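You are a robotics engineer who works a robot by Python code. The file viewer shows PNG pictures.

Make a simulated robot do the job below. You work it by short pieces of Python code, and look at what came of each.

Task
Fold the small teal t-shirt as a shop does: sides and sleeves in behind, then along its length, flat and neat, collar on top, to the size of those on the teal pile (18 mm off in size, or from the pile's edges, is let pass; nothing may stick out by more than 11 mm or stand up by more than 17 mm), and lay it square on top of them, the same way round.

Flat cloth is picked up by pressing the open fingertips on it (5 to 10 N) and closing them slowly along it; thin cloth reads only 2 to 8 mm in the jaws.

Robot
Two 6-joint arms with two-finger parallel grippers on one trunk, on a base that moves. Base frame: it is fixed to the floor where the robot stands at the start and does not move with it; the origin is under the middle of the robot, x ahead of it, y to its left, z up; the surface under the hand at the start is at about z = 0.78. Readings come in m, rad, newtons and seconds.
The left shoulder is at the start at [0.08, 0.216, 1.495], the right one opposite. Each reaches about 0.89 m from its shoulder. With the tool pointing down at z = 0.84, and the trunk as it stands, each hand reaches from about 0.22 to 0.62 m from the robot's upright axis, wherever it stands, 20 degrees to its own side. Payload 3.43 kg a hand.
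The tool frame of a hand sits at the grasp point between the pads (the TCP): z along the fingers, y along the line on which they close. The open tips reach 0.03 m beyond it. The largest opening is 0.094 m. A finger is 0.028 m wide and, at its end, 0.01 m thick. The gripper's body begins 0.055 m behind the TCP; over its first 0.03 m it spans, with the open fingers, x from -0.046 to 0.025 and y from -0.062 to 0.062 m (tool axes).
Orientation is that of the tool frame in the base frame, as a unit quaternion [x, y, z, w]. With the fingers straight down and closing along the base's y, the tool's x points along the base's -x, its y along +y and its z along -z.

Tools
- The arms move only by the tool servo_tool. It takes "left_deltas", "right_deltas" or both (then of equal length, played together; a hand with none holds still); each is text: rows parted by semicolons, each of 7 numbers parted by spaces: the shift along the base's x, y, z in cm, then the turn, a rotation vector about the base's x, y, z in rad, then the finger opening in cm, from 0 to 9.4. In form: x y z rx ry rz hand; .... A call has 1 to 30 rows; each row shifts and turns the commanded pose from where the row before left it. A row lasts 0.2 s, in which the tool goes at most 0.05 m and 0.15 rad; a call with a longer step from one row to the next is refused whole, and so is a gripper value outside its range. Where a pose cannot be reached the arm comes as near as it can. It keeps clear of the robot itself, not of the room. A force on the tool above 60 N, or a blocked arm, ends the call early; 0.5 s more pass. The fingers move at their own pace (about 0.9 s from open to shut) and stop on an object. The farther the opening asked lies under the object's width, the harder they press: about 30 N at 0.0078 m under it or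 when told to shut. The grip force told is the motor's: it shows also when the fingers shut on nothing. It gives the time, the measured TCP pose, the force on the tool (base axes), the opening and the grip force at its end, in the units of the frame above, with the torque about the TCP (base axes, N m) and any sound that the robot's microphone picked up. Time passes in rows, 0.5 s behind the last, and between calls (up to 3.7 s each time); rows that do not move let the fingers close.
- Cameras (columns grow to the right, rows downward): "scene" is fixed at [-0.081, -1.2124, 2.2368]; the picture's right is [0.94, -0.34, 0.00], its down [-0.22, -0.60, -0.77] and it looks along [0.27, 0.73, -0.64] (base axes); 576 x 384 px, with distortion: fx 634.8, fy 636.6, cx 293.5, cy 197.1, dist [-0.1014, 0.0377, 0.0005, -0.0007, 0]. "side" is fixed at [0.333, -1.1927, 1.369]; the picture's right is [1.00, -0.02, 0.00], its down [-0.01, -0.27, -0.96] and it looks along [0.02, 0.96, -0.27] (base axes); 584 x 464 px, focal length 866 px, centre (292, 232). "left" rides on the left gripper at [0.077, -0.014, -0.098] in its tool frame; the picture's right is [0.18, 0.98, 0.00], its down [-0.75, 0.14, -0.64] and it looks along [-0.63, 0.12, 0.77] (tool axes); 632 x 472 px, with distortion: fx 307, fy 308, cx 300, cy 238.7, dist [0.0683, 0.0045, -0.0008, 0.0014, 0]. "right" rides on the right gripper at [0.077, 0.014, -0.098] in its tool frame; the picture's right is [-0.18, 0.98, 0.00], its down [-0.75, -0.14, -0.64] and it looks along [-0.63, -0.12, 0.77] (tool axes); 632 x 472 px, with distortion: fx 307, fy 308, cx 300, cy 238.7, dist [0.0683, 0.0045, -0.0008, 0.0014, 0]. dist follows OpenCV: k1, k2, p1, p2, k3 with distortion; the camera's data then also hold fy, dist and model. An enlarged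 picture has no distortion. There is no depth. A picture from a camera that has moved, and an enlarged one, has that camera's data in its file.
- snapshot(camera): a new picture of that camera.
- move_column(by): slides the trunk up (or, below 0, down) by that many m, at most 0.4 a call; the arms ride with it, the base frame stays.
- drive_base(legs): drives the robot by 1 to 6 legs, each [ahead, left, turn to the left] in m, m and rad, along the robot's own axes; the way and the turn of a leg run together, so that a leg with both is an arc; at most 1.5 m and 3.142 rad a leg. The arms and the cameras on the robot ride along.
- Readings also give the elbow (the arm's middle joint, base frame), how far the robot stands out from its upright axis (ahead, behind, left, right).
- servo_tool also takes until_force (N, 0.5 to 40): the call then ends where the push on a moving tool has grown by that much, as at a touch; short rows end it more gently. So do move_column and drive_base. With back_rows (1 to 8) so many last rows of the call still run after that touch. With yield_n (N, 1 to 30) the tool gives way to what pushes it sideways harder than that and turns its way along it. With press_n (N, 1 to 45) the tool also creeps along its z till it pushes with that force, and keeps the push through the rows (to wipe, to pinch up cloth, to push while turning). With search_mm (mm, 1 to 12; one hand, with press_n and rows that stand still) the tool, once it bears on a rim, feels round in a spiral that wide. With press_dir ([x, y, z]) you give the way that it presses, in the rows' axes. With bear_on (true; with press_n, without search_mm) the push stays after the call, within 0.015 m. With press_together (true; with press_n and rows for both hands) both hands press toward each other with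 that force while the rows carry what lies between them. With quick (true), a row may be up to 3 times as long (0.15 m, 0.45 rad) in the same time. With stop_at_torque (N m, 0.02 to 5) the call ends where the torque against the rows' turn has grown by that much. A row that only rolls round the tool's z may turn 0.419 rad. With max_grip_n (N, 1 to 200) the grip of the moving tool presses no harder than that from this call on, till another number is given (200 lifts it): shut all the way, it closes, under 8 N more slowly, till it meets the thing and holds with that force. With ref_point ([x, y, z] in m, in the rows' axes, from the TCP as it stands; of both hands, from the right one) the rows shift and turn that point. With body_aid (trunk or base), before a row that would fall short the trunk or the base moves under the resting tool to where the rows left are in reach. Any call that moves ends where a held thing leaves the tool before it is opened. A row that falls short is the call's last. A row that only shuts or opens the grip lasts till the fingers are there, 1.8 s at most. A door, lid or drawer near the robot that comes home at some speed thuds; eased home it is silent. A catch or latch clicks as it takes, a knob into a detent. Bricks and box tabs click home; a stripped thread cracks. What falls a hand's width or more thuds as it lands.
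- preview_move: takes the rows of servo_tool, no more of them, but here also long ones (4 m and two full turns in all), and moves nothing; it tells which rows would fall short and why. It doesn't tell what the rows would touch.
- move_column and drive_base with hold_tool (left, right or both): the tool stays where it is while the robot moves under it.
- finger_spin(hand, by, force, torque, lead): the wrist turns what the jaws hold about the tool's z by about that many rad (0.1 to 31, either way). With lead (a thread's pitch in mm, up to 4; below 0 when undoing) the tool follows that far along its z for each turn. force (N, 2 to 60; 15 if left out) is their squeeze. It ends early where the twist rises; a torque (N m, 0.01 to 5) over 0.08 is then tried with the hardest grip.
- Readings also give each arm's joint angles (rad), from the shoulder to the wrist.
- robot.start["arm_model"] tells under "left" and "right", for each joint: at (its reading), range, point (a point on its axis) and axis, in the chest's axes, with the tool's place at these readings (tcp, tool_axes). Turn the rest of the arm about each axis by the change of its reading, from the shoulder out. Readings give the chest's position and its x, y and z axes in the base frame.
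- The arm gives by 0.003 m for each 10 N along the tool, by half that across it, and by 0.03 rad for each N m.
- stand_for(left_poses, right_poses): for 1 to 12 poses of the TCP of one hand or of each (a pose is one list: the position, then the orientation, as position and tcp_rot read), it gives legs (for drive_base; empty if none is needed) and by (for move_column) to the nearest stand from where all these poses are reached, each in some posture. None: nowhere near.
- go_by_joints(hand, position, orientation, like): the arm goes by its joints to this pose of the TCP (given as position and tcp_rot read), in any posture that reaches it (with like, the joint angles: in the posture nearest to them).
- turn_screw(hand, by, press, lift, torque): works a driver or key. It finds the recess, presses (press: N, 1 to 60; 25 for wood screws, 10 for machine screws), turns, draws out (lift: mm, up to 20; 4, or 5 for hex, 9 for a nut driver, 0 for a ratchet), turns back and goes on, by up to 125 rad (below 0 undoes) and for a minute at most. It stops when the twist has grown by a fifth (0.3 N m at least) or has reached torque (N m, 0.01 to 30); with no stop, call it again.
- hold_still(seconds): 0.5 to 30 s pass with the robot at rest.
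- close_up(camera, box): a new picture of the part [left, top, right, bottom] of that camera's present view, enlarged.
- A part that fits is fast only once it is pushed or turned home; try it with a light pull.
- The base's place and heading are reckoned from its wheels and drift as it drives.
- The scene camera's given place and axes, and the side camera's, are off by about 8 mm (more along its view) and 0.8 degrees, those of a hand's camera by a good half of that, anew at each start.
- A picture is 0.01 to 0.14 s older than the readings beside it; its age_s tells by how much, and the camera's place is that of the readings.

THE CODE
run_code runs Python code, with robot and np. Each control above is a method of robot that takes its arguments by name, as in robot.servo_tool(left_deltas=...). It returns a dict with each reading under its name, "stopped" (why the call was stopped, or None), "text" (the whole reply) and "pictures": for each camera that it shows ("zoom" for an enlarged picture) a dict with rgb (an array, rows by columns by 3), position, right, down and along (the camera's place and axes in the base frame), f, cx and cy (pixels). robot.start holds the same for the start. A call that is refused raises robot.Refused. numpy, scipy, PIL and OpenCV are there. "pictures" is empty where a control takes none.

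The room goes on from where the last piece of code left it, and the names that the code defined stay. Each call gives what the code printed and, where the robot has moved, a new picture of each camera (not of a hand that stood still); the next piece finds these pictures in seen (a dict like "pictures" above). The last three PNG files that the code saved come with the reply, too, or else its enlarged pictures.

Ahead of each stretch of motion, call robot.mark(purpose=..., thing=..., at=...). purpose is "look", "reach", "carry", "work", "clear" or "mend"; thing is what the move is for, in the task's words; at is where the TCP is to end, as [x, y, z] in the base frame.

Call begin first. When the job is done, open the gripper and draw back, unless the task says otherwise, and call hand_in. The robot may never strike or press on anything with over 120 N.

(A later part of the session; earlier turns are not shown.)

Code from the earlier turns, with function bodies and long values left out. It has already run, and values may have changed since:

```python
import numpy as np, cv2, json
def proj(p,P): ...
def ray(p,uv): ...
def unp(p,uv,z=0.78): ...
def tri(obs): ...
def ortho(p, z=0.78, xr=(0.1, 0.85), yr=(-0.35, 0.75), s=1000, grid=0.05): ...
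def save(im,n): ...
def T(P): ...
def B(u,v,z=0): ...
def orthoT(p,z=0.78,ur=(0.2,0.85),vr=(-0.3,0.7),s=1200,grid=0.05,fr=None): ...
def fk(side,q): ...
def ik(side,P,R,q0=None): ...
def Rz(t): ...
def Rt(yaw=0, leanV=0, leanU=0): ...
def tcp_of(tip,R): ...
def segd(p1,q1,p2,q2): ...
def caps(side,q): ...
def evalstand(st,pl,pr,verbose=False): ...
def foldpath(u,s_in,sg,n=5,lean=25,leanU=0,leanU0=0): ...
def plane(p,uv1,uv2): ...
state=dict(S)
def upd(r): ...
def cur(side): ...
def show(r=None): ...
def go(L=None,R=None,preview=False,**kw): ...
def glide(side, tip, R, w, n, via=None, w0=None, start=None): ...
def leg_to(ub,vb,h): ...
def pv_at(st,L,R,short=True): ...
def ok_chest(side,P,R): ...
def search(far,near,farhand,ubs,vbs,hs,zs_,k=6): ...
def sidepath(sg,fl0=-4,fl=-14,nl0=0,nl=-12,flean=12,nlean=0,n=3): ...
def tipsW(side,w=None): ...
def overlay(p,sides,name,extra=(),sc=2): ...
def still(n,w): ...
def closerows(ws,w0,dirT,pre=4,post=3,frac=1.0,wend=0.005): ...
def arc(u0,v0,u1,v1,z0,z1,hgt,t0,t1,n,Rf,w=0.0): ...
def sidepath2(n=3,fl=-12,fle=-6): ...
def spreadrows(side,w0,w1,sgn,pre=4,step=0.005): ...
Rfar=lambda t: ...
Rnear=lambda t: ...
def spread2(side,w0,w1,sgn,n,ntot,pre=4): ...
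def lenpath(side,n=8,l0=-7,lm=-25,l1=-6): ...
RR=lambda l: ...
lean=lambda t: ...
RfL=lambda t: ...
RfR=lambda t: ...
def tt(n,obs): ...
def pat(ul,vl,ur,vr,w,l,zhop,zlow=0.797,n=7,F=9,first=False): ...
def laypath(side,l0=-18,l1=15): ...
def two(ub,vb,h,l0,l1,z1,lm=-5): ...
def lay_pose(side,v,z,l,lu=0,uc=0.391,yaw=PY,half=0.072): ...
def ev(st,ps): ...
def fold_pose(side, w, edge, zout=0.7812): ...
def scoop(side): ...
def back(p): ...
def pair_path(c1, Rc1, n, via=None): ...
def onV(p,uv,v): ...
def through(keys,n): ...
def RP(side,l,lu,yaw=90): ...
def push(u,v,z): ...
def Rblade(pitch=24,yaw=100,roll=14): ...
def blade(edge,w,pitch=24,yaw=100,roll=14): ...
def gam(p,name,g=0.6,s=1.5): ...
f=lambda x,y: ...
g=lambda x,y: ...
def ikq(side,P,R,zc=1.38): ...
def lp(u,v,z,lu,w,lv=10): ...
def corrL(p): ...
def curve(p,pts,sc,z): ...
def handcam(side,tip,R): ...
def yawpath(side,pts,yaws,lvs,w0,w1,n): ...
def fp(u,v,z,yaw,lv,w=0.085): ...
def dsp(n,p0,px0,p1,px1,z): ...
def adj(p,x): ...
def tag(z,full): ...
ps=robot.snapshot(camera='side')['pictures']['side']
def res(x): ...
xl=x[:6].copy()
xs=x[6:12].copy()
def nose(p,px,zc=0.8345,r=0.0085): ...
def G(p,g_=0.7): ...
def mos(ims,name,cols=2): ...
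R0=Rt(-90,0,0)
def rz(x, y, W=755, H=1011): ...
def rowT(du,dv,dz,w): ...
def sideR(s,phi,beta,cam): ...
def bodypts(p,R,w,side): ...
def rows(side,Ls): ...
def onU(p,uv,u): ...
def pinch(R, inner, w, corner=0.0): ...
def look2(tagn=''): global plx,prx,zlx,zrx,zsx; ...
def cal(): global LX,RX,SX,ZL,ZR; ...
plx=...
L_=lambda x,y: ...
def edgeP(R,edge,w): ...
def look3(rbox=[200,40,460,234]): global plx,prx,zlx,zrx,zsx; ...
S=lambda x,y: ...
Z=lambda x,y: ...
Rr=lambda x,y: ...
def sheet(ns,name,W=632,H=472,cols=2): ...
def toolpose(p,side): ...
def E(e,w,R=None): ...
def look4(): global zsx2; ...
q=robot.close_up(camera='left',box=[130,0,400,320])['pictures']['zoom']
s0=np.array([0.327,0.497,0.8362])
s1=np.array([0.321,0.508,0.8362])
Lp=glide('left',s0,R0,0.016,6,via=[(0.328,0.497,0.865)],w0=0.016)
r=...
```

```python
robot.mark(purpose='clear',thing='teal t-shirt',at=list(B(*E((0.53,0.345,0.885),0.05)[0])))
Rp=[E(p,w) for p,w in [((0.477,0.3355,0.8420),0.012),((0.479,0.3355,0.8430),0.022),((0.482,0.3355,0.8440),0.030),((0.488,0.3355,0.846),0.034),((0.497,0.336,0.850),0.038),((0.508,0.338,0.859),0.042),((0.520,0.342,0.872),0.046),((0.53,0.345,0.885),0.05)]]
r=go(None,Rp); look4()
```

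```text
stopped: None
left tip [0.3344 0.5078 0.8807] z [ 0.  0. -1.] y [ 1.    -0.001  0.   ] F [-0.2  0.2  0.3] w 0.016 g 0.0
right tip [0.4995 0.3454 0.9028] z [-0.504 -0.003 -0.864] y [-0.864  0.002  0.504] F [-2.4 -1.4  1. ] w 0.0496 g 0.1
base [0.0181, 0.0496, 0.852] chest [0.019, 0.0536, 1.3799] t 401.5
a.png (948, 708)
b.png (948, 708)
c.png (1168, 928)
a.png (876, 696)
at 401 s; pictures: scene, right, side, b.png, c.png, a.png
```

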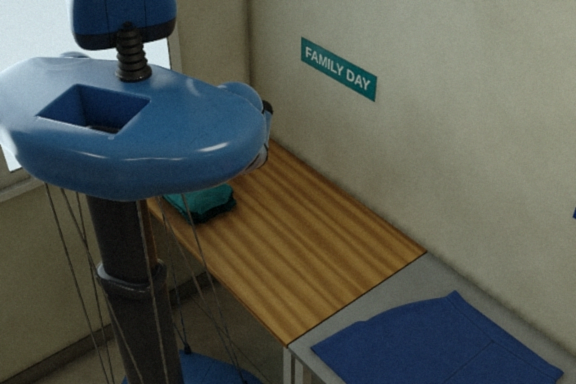

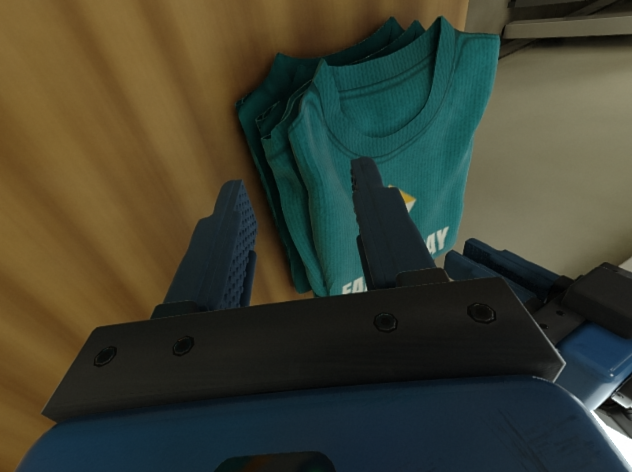

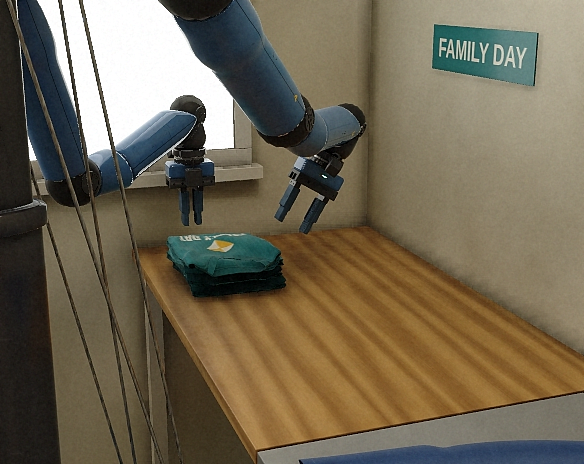

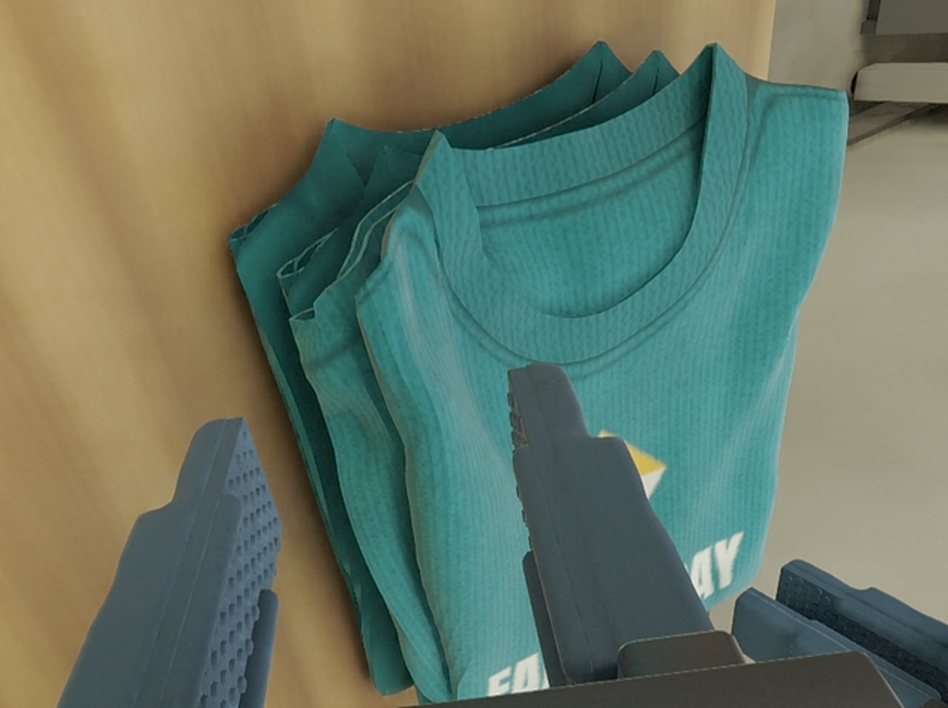

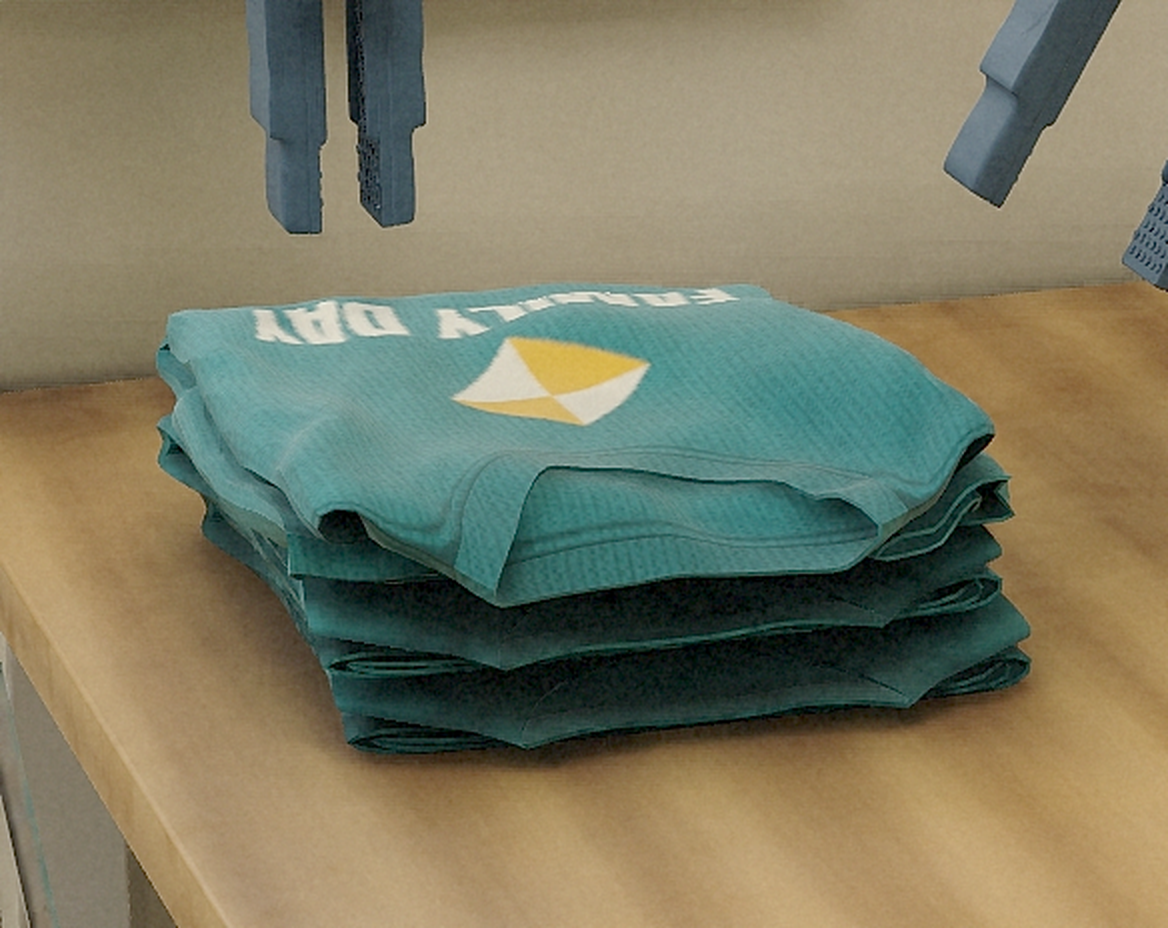

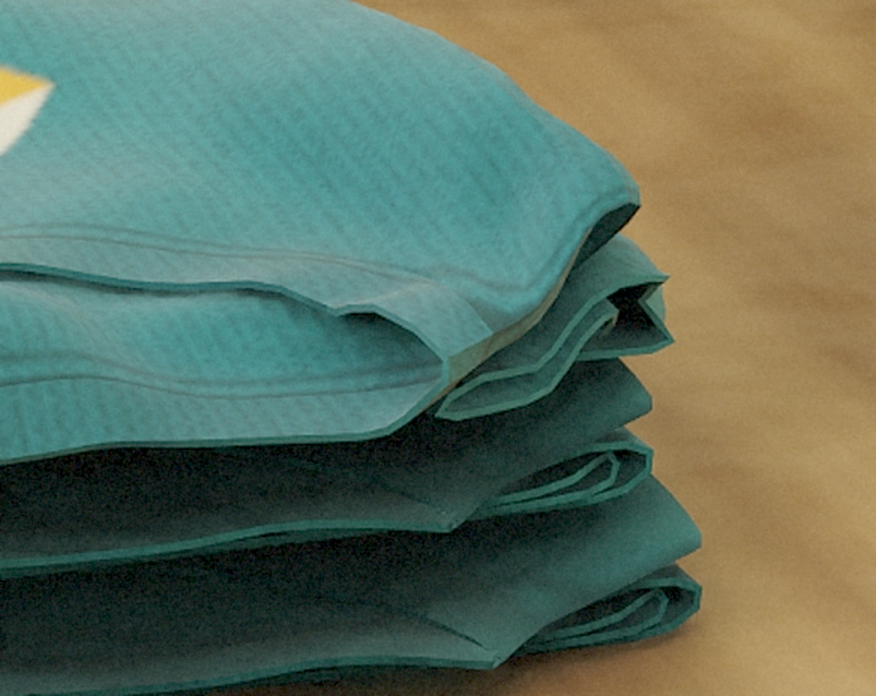

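```python
tt('far shoulder',[S(993,433),Rr(356,297)])
tt('far hem top',[S(1010,478),Rr(314,305)])
tt('far hem low',[S(1013,515),Rr(290,320)])
tt('far tip',[S(877,533),Rr(438,131)])
tt('near tip',[S(499,606),Rr(714,44)])
tt('near sh',[S(318,520),Rr(845,93)])
tt('flap corner',[S(875,558),Rr(410,183)])
tt('diamond far',[S(650,364),(LX,f(596,381))])
print('far edge from right (bottom)')
for uv in [(290,320),(303,370),(322,410),(335,460),(345,510),(365,565),(392,625),(415,680)]:
    print(uv,[T(unp(ZR,f(*uv),z)).round(4) for z in (0.826,0.834)])
print('far edge from right (top)')
for uv in [(356,297),(365,345),(385,400),(405,450),(410,510),(422,580),(445,660)]:
    print(uv,[T(unp(ZR,f(*uv),z)).round(4) for z in (0.844,0.852)])
print('side silhouette on U planes')
for uv in [(770,298),(830,313),(870,332),(905,352),(940,380),(970,400),(990,420)]:
    print(uv,[onU(SX,g(*uv),u).round(4) for u in (0.455,0.462,0.469)])
print('nose')
for uv in [(355,32),(450,41),(550,55),(650,75),(750,100),(820,125),(862,150),(868,165)]:
    print(uv,[T(unp(LX,f(*uv),z)).round(4) for z in (0.83,0.842)])
```

```text
far shoulder [0.4769 0.3308 0.8546] [0.0006 0.0006]
far hem top [0.4828 0.334  0.8401] [0.0004 0.0004]
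far hem low [0.4858 0.3403 0.8271] [0.0005 0.0005]
far tip [0.4357 0.3055 0.8379] [0.0013 0.0013]
near tip [0.3298 0.3088 0.83  ] [0.0009 0.0009]
near sh [0.2881 0.3321 0.85  ] [0.0009 0.0009]
flap corner [0.4394 0.3183 0.8262] [0.0015 0.0015]
diamond far [0.4117 0.4489 0.8471] [0.0009 0.0009]
far edge from right (bottom)
(290, 320) [array([0.4859, 0.3404, 0.826 ]), array([0.4886, 0.3374, 0.834 ])]
(303, 370) [array([0.4863, 0.3557, 0.826 ]), array([0.489, 0.352, 0.834])]
(322, 410) [array([0.4839, 0.3701, 0.826 ]), array([0.4867, 0.3658, 0.834 ])]
(335, 460) [array([0.4842, 0.3882, 0.826 ]), array([0.487 , 0.3832, 0.834 ])]
(345, 510) [array([0.4856, 0.4076, 0.826 ]), array([0.4884, 0.4018, 0.834 ])]
(365, 565) [array([0.484 , 0.4332, 0.826 ]), array([0.4868, 0.4264, 0.834 ])]
(392, 625) [array([0.4799, 0.4667, 0.826 ]), array([0.4829, 0.4586, 0.834 ])]
(415, 680) [array([0.4763, 0.5021, 0.826 ]), array([0.4794, 0.4925, 0.834 ])]
far edge from right (top)
(356, 297) [array([0.4726, 0.3345, 0.844 ]), array([0.4763, 0.3314, 0.852 ])]
(365, 345) [array([0.4731, 0.3479, 0.844 ]), array([0.4767, 0.3442, 0.852 ])]
(385, 400) [array([0.4708, 0.3659, 0.844 ]), array([0.4745, 0.3614, 0.852 ])]
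(405, 450) [array([0.4677, 0.3846, 0.844 ]), array([0.4716, 0.3792, 0.852 ])]
(410, 510) [array([0.4704, 0.4063, 0.844 ]), array([0.4741, 0.4   , 0.852 ])]
(422, 580) [array([0.4715, 0.4363, 0.844 ]), array([0.4752, 0.4286, 0.852 ])]
(445, 660) [array([0.4693, 0.4795, 0.844 ]), array([0.473 , 0.4699, 0.852 ])]
side silhouette on U planes
(770, 298) [array([0.455 , 0.4692, 0.8576]), array([0.462 , 0.4923, 0.8505]), array([0.469 , 0.5155, 0.8434])]
(830, 313) [array([0.455 , 0.4106, 0.8693]), array([0.462 , 0.4329, 0.8623]), array([0.469 , 0.4553, 0.8554])]
(870, 332) [array([0.455 , 0.3736, 0.8741]), array([0.462 , 0.3954, 0.8672]), array([0.469 , 0.4173, 0.8603])]
(905, 352) [array([0.455 , 0.3423, 0.8771]), array([0.462 , 0.3638, 0.8703]), array([0.469 , 0.3852, 0.8635])]
(940, 380) [array([0.455 , 0.3122, 0.8778]), array([0.462 , 0.3332, 0.871 ]), array([0.469 , 0.3542, 0.8642])]
(970, 400) [array([0.455 , 0.2871, 0.8795]), array([0.462 , 0.3078, 0.8727]), array([0.469 , 0.3284, 0.8659])]
(990, 420) [array([0.455 , 0.2707, 0.8788]), array([0.462 , 0.2912, 0.872 ]), array([0.469 , 0.3117, 0.8652])]
nose
(355, 32) [array([0.2953, 0.5566, 0.83  ]), array([0.297 , 0.5581, 0.842 ])]
(450, 41) [array([0.3235, 0.5597, 0.83  ]), array([0.3232, 0.561 , 0.842 ])]
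(550, 55) [array([0.3544, 0.5615, 0.83  ]), array([0.3519, 0.5627, 0.842 ])]
(650, 75) [array([0.3869, 0.5615, 0.83  ]), array([0.3821, 0.5626, 0.842 ])]
(750, 100) [array([0.4213, 0.5597, 0.83  ]), array([0.4141, 0.561 , 0.842 ])]
(820, 125) [array([0.4477, 0.5561, 0.83  ]), array([0.4387, 0.5577, 0.842 ])]
(862, 150) [array([0.4664, 0.5511, 0.83  ]), array([0.4561, 0.553 , 0.842 ])]
(868, 165) [array([0.472, 0.547, 0.83 ]), array([0.4613, 0.5492, 0.842 ])]
at 401 s; pictures: none, as the robot has not moved
```

```python
print(state['right_joint angles'],state['left_joint angles'])
for phi in (20,30,45,60):
    for be in (30,40,50,60):
        R=sideR(1,phi,be,-1)
        print(phi,be,R[:,2].round(2),R[:,1].round(2),ikq('right',tcp_of((0.472,0.335,0.85),R),R),ikq('right',tcp_of((0.44,0.34,0.89),R),R))
print('blade',Rblade(24,100,14).round(2), ikq('right',tcp_of((0.465,0.335,0.85),Rblade(24,100,14)),Rblade(24,100,14)))
for lu in (0,15,25):
    R=Rt(-90,0,lu)
    print('left',lu,R[:,2].round(2),ikq('left',tcp_of((0.47,0.36,0.83),R),R),ikq('left',tcp_of((0.44,0.36,0.83),R),R))
```

```text
[-0.307, 0.81, 0.0, 0.716, 0.401, -1.878, -0.682] [0.082, 0.19, 0.0, 1.765, 0.002, -1.955, -2.18]
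20 30 [-0.3   0.5  -0.81] [-0.94  0.    0.34] (array([-0.24,  0.29,  0.  ,  1.39,  0.6 , -1.53, -0.69]), 0.0) (array([-0.3 ,  0.24,  0.  ,  1.58,  0.59, -1.61, -0.56]), 0.0)
20 40 [-0.26  0.64 -0.72] [-0.94  0.    0.34] (array([-0.2 ,  0.21,  0.  ,  1.44,  0.73, -1.39, -0.76]), 0.0) (array([-0.26,  0.15,  0.  ,  1.63,  0.7 , -1.46, -0.62]), 0.0)
20 50 [-0.22  0.77 -0.6 ] [-0.94 -0.    0.34] (array([-0.16,  0.13,  0.  ,  1.45,  0.88, -1.25, -0.86]), 0.0) (array([-0.23,  0.07,  0.  ,  1.65,  0.83, -1.3 , -0.71]), 0.0)
20 60 [-0.17  0.87 -0.47] [-0.94  0.    0.34] (array([-0.13,  0.08,  0.  ,  1.41,  1.06, -1.12, -1.01]), 0.0) (array([-0.2 ,  0.01,  0.  ,  1.63,  0.99, -1.14, -0.85]), 0.0)
30 30 [-0.43  0.5  -0.75] [-0.87  0.    0.5 ] (array([-0.2 ,  0.36,  0.  ,  1.23,  0.72, -1.58, -0.69]), 0.0) (array([-0.25,  0.3 ,  0.  ,  1.45,  0.72, -1.67, -0.55]), 0.0)
30 40 [-0.38  0.64 -0.66] [-0.87 -0.    0.5 ] (array([-0.16,  0.27,  0.  ,  1.3 ,  0.84, -1.46, -0.74]), 0.0) (array([-0.21,  0.21,  0.  ,  1.52,  0.82, -1.52, -0.59]), 0.0)
30 50 [-0.32  0.77 -0.56] [-0.87  0.    0.5 ] (array([-0.13,  0.19,  0.  ,  1.33,  0.97, -1.33, -0.82]), 0.0) (array([-0.18,  0.12,  0.  ,  1.55,  0.94, -1.37, -0.66]), 0.0)
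30 60 [-0.25  0.87 -0.43] [-0.87  0.    0.5 ] (array([-0.1 ,  0.13,  0.  ,  1.33,  1.14, -1.2 , -0.94]), 0.0) (array([-0.17,  0.05,  0.  ,  1.55,  1.08, -1.21, -0.77]), 0.0)
45 30 [-0.61  0.5  -0.61] [-0.71  0.    0.71] (array([-0.14,  0.5 ,  0.  ,  0.91,  0.89, -1.64, -0.72]), 0.0) (array([-0.19,  0.4 ,  0.  ,  1.21,  0.91, -1.72, -0.54]), 0.0)
45 40 [-0.54  0.64 -0.54] [-0.71 -0.    0.71] (array([-0.11,  0.39,  0.  ,  1.04,  1.  , -1.55, -0.72]), 0.0) (array([-0.16,  0.29,  0.  ,  1.31,  1.  , -1.6 , -0.55]), 0.0)
45 50 [-0.45  0.77 -0.45] [-0.71  0.    0.71] (array([-0.08,  0.29,  0.  ,  1.12,  1.11, -1.43, -0.76]), 0.0) (array([-0.14,  0.19,  0.  ,  1.38,  1.09, -1.46, -0.59]), 0.0)
45 60 [-0.35  0.87 -0.35] [-0.71  0.    0.71] (array([-0.07,  0.21,  0.  ,  1.16,  1.25, -1.31, -0.83]), 0.0) (array([-0.13,  0.11,  0.  ,  1.42,  1.21, -1.31, -0.66]), 0.0)
60 30 [-0.75  0.5  -0.43] [-0.5   0.    0.87] (array([-0.1 ,  0.8 ,  0.  ,  0.22,  1.01, -1.59, -0.93]), 0.0036) (array([-0.15,  0.52,  0.  ,  0.88,  1.07, -1.76, -0.58]), 0.0)
60 40 [-0.66  0.64 -0.38] [-0.5   0.    0.87] (array([-0.07,  0.55,  0.  ,  0.64,  1.13, -1.6 , -0.78]), 0.0) (array([-0.12,  0.39,  0.  ,  1.05,  1.16, -1.66, -0.54]), 0.0)
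60 50 [-0.56  0.77 -0.32] [-0.5   0.    0.87] (array([-0.05,  0.41,  0.  ,  0.84,  1.25, -1.51, -0.74]), 0.0) (array([-0.1 ,  0.27,  0.  ,  1.18,  1.25, -1.53, -0.53]), 0.0)
60 60 [-0.43  0.87 -0.25] [-0.5  -0.    0.87] (array([-0.05,  0.29,  0.  ,  0.96,  1.36, -1.39, -0.75]), 0.0) (array([-0.1 ,  0.17,  0.  ,  1.27,  1.34, -1.38, -0.56]), 0.0)
blade [[ 0.94  0.31 -0.16]
 [ 0.27 -0.35  0.9 ]
 [ 0.22 -0.89 -0.41]] (array([-0.19,  0.02,  0.  ,  1.53,  0.96, -1.06, -3.  ]), 0.0331)
left 0 [ 0.  0. -1.] (array([-0.34,  0.36,  0.  ,  1.36,  0.  , -1.72, -1.76]), 0.0) (array([-0.33,  0.28,  0.  ,  1.48,  0.  , -1.76, -1.77]), 0.0)
left 15 [-0.26  0.   -0.97] (array([-0.36,  0.56,  0.  ,  1.01, -0.04, -1.83, -1.74]), 0.0) (array([-0.35,  0.46,  0.  ,  1.18, -0.05, -1.9 , -1.75]), 0.0)
left 25 [-0.42  0.   -0.91] (array([-0.37,  0.76,  0.  ,  0.6 , -0.07, -1.8 , -1.73]), 0.0) (array([-0.37,  0.61,  0.  ,  0.89, -0.07, -1.93, -1.74]), 0.0)
at 401 s; pictures: none, as the robot has not moved
```

```python
RG=sideR(1,45,45,-1); nG=RG[:,1]*np.sign(RG[2,1]); sG=np.array([0.7071,0,0.7071])
def Gp(pad,w,wc=None,R=None):
    R=RG if R is None else R
    n=R[:,1]*np.sign(R[2,1])
    return (tcp_of(np.array(pad)+n*w/2,R),R,w if wc is None else wc)
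padG=np.array([0.4765,0.340,0.8465]); w_=0.026
robot.mark(purpose='mend',thing='teal t-shirt',at=list(B(*Gp(padG,w_)[0])))
pre=padG+sG*0.022+np.array([0,-0.004,0])
tipPre=pre+nG*w_/2
Rp=glide('right',tipPre,RG,w_,9,via=[tipPre+np.array([0.02,-0.004,0.025])],w0=0.04)
for k in (0.4,0.75,1): Rp.append(Gp(pre+(padG-pre)*k,w_))
r=go(None,Rp,preview=True)
if 'short' not in r['text']:
    r=go(None,Rp); look3([190,30,460,232])
    zsx2=robot.close_up(camera='side',box=[230,237,300,293])['pictures']['zoom']; gam(zsx2,'a.png',0.6,1.5)
```

```text
every row is in reach
stopped: None
left tip [0.3345 0.5078 0.8807] z [ 0.  0. -1.] y [ 1.    -0.001  0.   ] F [-0.2  0.4  0. ] w 0.016 g 0.0
right tip [0.4676 0.34   0.8559] z [-0.495  0.711 -0.5  ] y [-0.709  0.002  0.705] F [ 0.7 -2.2 -0.6] w 0.026 g 0.1
base [0.0181, 0.0496, 0.852] chest [0.0191, 0.0537, 1.3799] t 404.2
a.png (948, 708)
b.png (948, 708)
c.png (1168, 928)
a.png (876, 696)
at 404 s; pictures: scene, right, side, b.png, c.png, a.png
```

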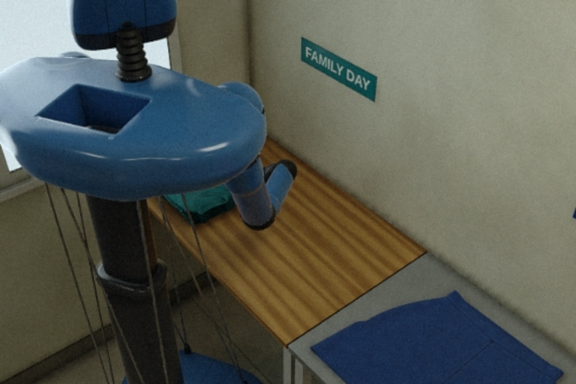

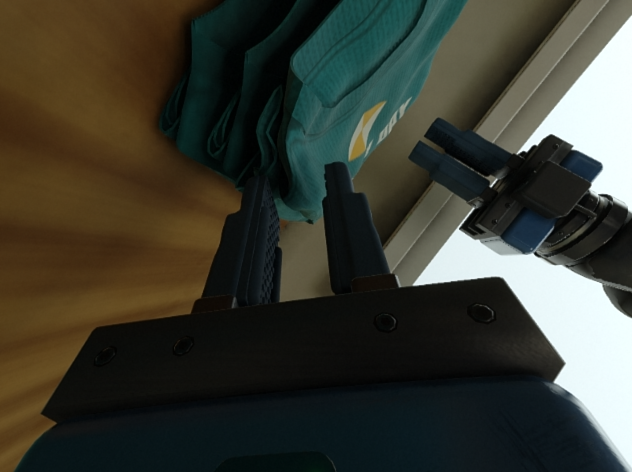

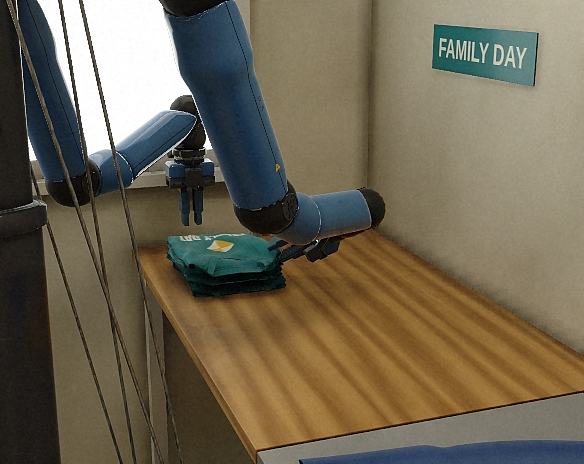

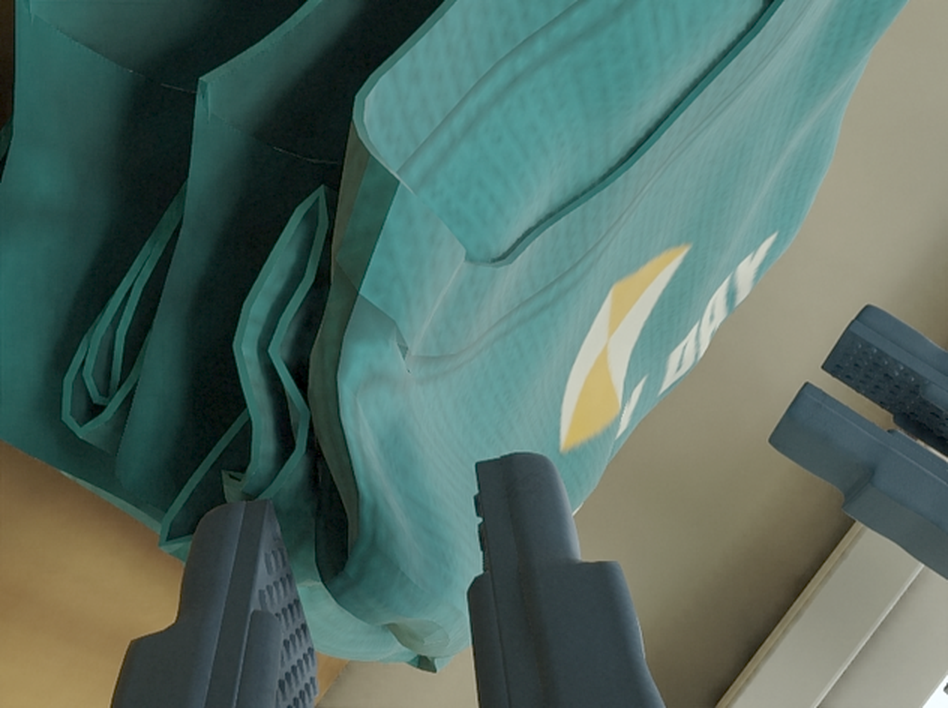

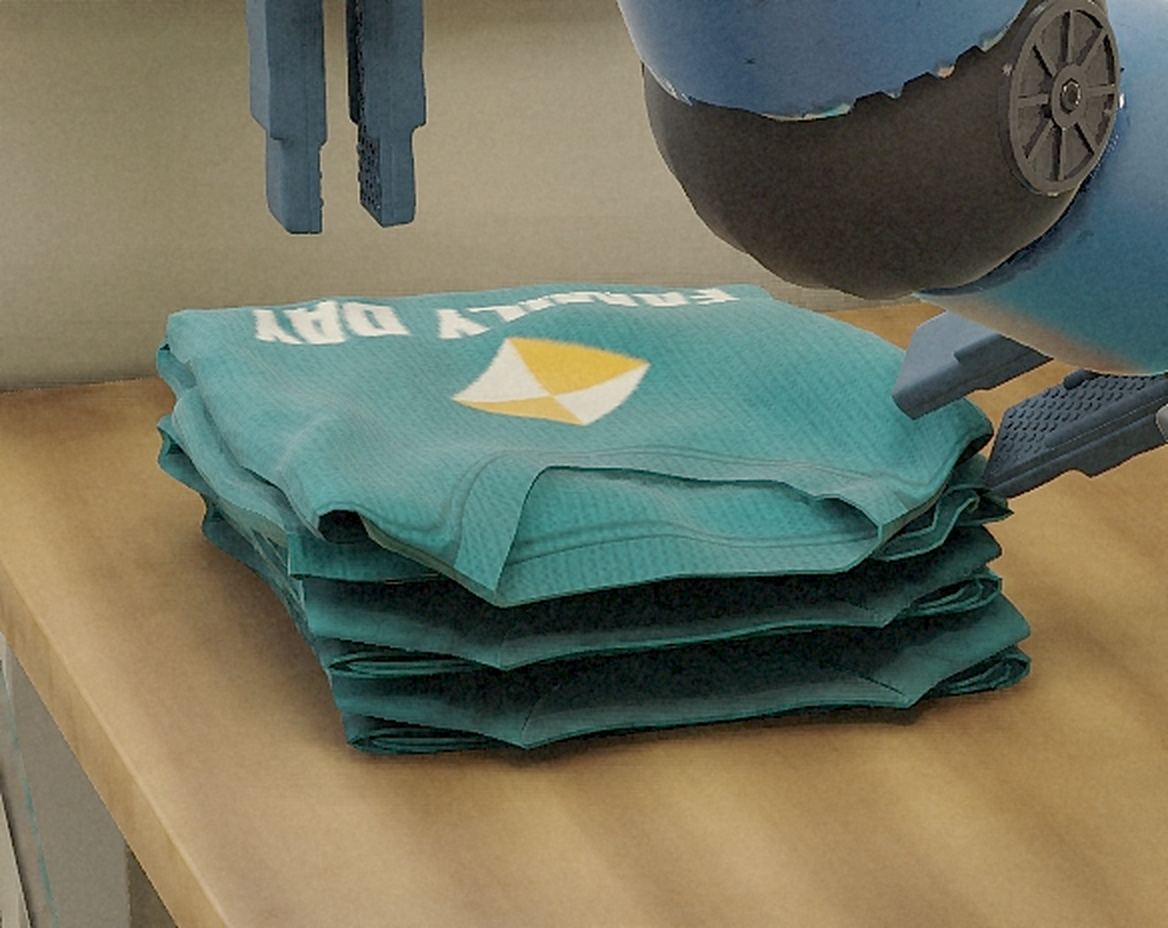

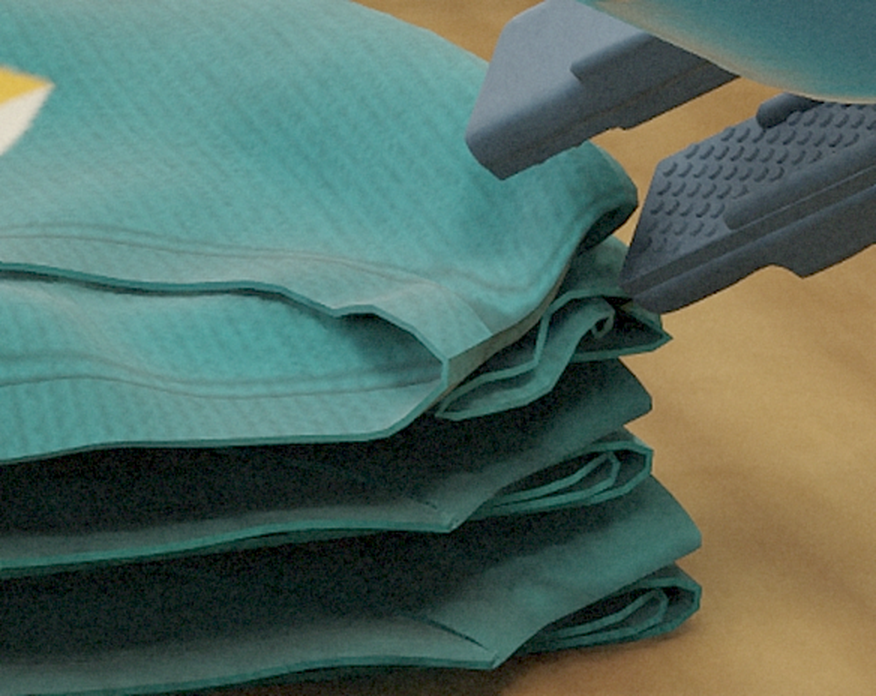

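```python
S2=adj(tag(zsx2,ps),xs); S2_=lambda x,y:(S2,f(x,y))
pT,RTl=cur('right')
def intool(obs,n=''):
    X,e=tri(obs); P=T(X); print(n,P.round(4),'tool',(RTl.T@(P-pT)).round(4),np.round(e,4))
intool([S2_(637,205),Rr(333,592)],'corner')
intool([S2_(590,218),Rr(355,510)],'seam top')
intool([S2_(620,295),Rr(270,500)],'A low corner')
intool([S2_(440,415),Rr(323,186)],'flap corner')
intool([S2_(670,338),Rr(161,548)],'hem lip')
```

```text
corner [0.476  0.33   0.8537] tool [ 0.0039 -0.0075  0.0198] [0.001 0.001]
seam top [0.4662 0.3244 0.8527] tool [ 0.0133 -0.0013  0.0212] [0.0025 0.0025]
A low corner [0.4713 0.3243 0.841 ] tool [ 0.0167 -0.0132  0.0245] [0.0008 0.0008]
flap corner [0.4376 0.3135 0.8274] tool [0.048  0.0012 0.0402] [0.0014 0.0014]
hem lip [0.4847 0.3377 0.8276] tool [ 0.0072 -0.0321  0.0341] [0.0013 0.0013]
at 404 s; pictures: none, as the robot has not moved
```

```python
pad2=padG+0.004*RG[:,2]+0.0045*nG
RLf=Rt(-90,0,16)
robot.mark(purpose='mend',thing='teal t-shirt',at=list(B(*Gp(pad2,0.003)[0])))
ws=[0.026,0.025,0.022,0.017,0.012,0.007,0.004,0.003,0.003,0.003]
wc=[0.026,0.022,0.016,0.010,0.005,0.0,0.0,0.0,0.0,0.0]
ks=[0.5,1,1,1,1,1,1,1,1,1]
Rp=[Gp(padG+(pad2-padG)*k,w,c) for k,w,c in zip(ks,ws,wc)]
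Lp=glide('left',(0.497,0.425,0.888),RLf,0.0,10,via=[(0.42,0.49,0.90)],w0=0.012)
r=go(Lp,Rp,preview=True)
def look5(rbox=[190,30,460,232]):
    global zsx2
    look3(rbox); gam(plx,'a.png',0.6,1.5)
if 'short' not in r['text']:
    r=go(Lp,Rp); look5()
```

```text
every row is in reach
stopped: None
left tip [0.4975 0.4248 0.8882] z [-0.274 -0.003 -0.962] y [ 0.962  0.009 -0.274] F [-2.1 -0.8  0.3] w 0.0 g 16.8
right tip [0.4703 0.3425 0.8481] z [-0.503  0.706 -0.499] y [-0.708 -0.005  0.706] F [ 0.9 -1.2  0.1] w 0.0032 g 19.0
base [0.0181, 0.0496, 0.852] chest [0.0193, 0.0536, 1.3799] t 406.7
a.png (948, 708)
b.png (948, 708)
c.png (1168, 928)
a.png (948, 708)
at 407 s; pictures: scene, right, left, side, b.png, c.png, a.png
```

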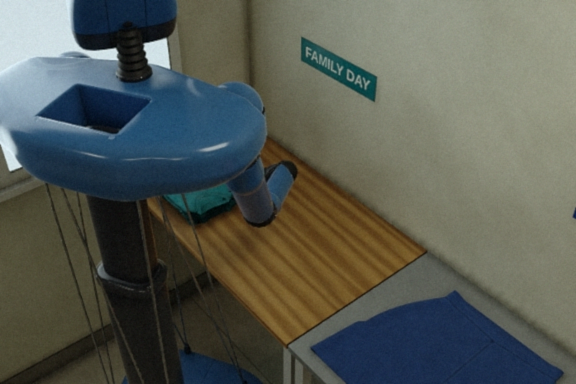

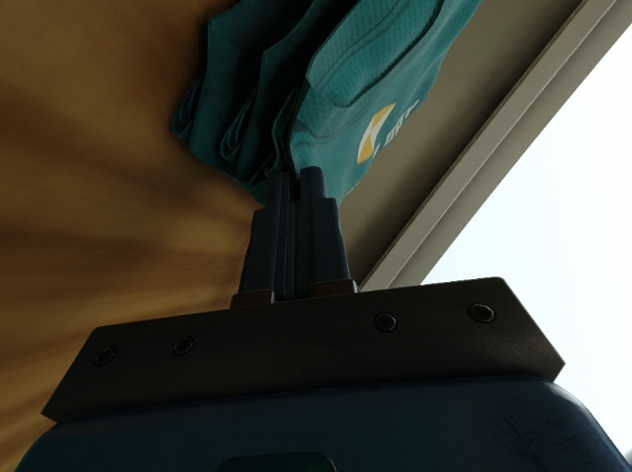

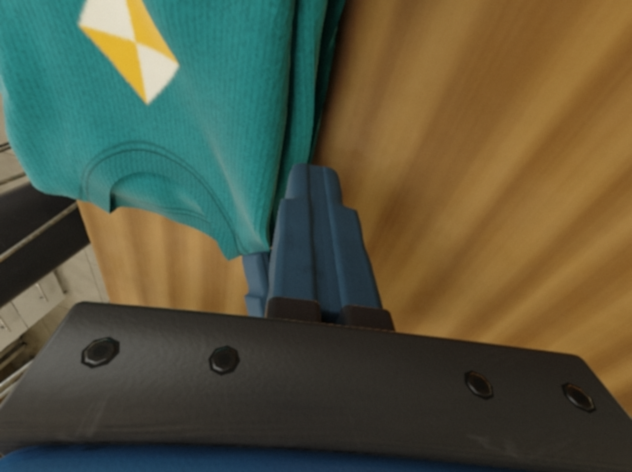

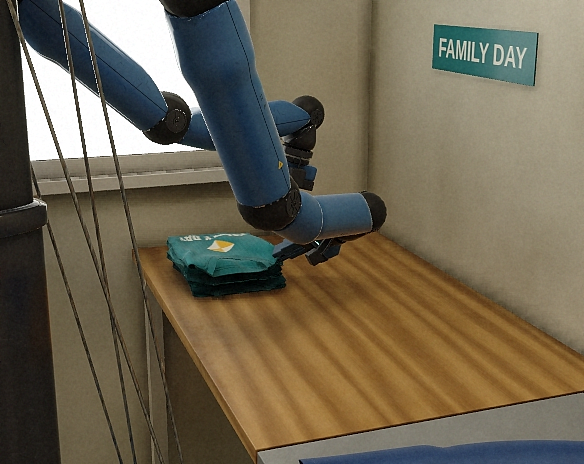

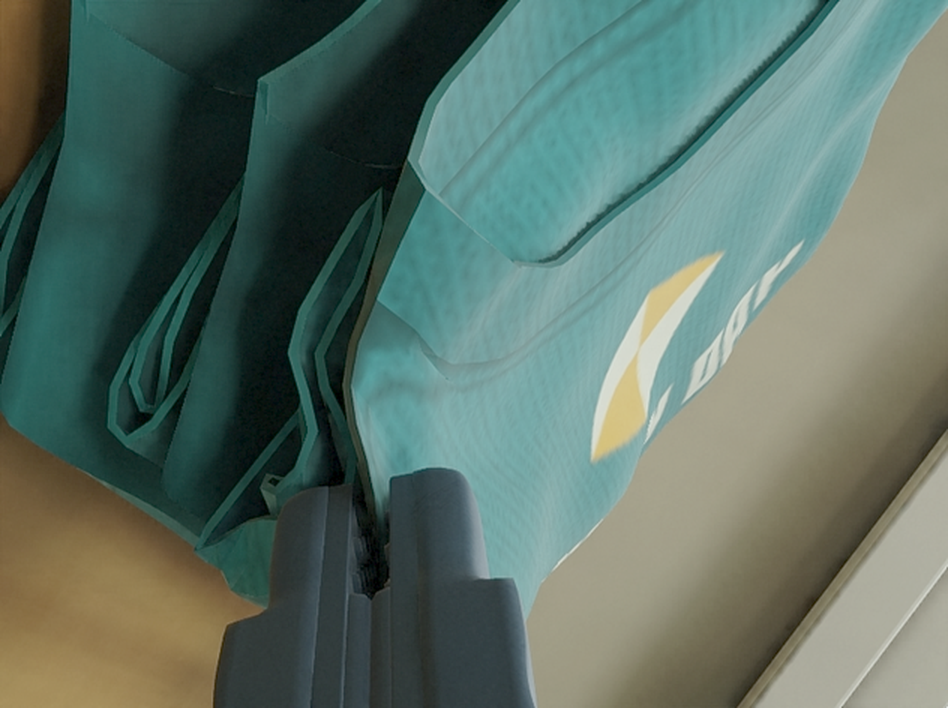

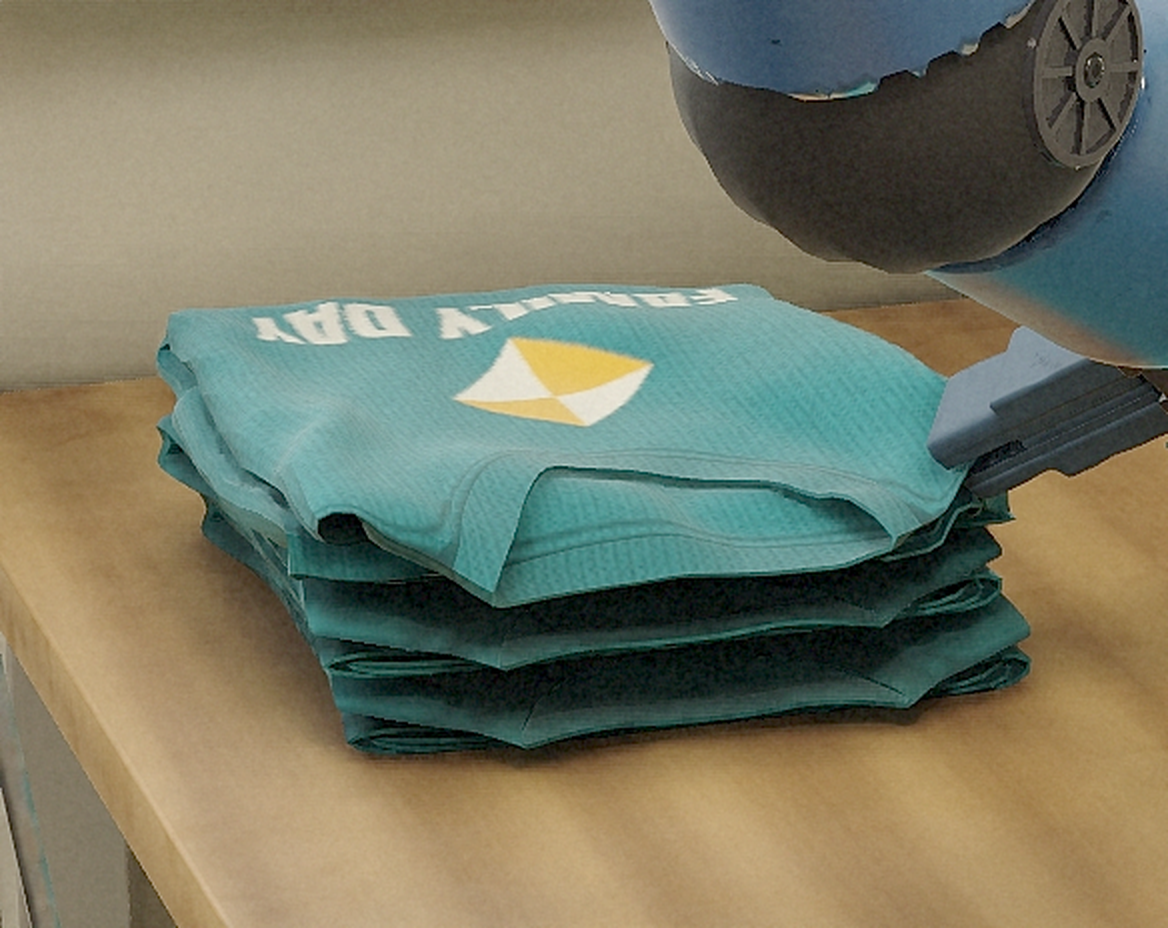

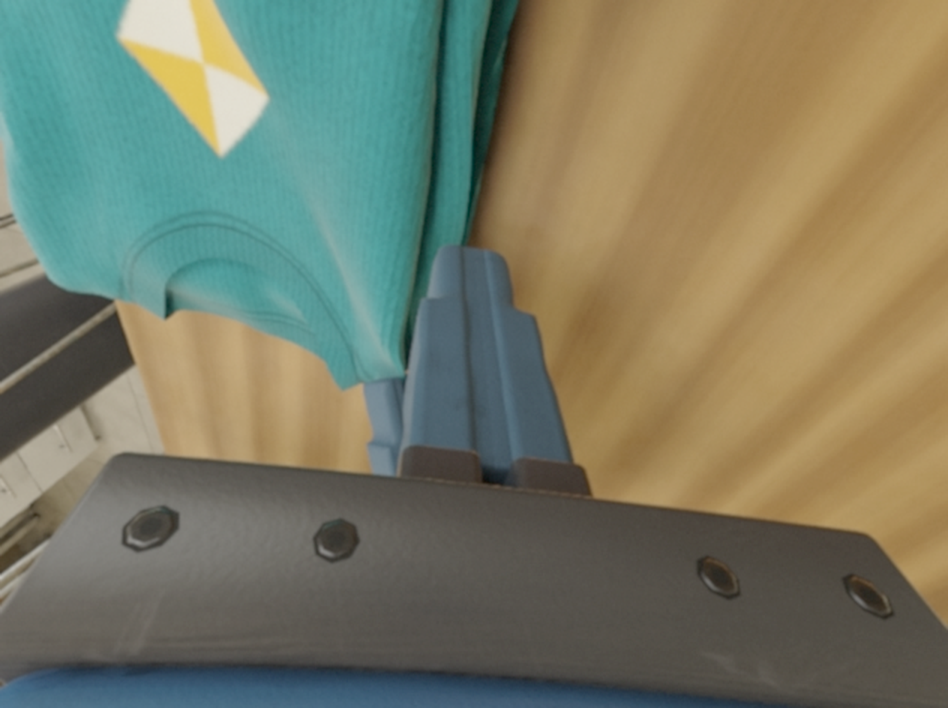

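```python
RG1=sideR(1,38,45,-1)
robot.mark(purpose='mend',thing='teal t-shirt',at=list(B(*tcp_of((0.457,0.342,0.868),RG1))))
Rp=glide('right',(0.457,0.342,0.868),RG1,0.0,4,via=[(0.466,0.342,0.859)],w0=0.0)
r=go(None,Rp); look5()
```

```text
stopped: None
left tip [0.4971 0.425  0.8881] z [-0.274 -0.003 -0.962] y [ 0.962  0.009 -0.274] F [-2.  -0.7  0.4] w 0.0 g 16.7
right tip [0.4571 0.3426 0.8686] z [-0.434  0.708 -0.557] y [-0.786  0.006  0.619] F [ 0.2 -2.4 -0.9] w 0.0032 g 18.4
base [0.0181, 0.0496, 0.852] chest [0.019, 0.0535, 1.3799] t 407.8
a.png (948, 708)
b.png (948, 708)
c.png (1168, 928)
a.png (948, 708)
at 408 s; pictures: scene, right, side, b.png, c.png, a.png
```

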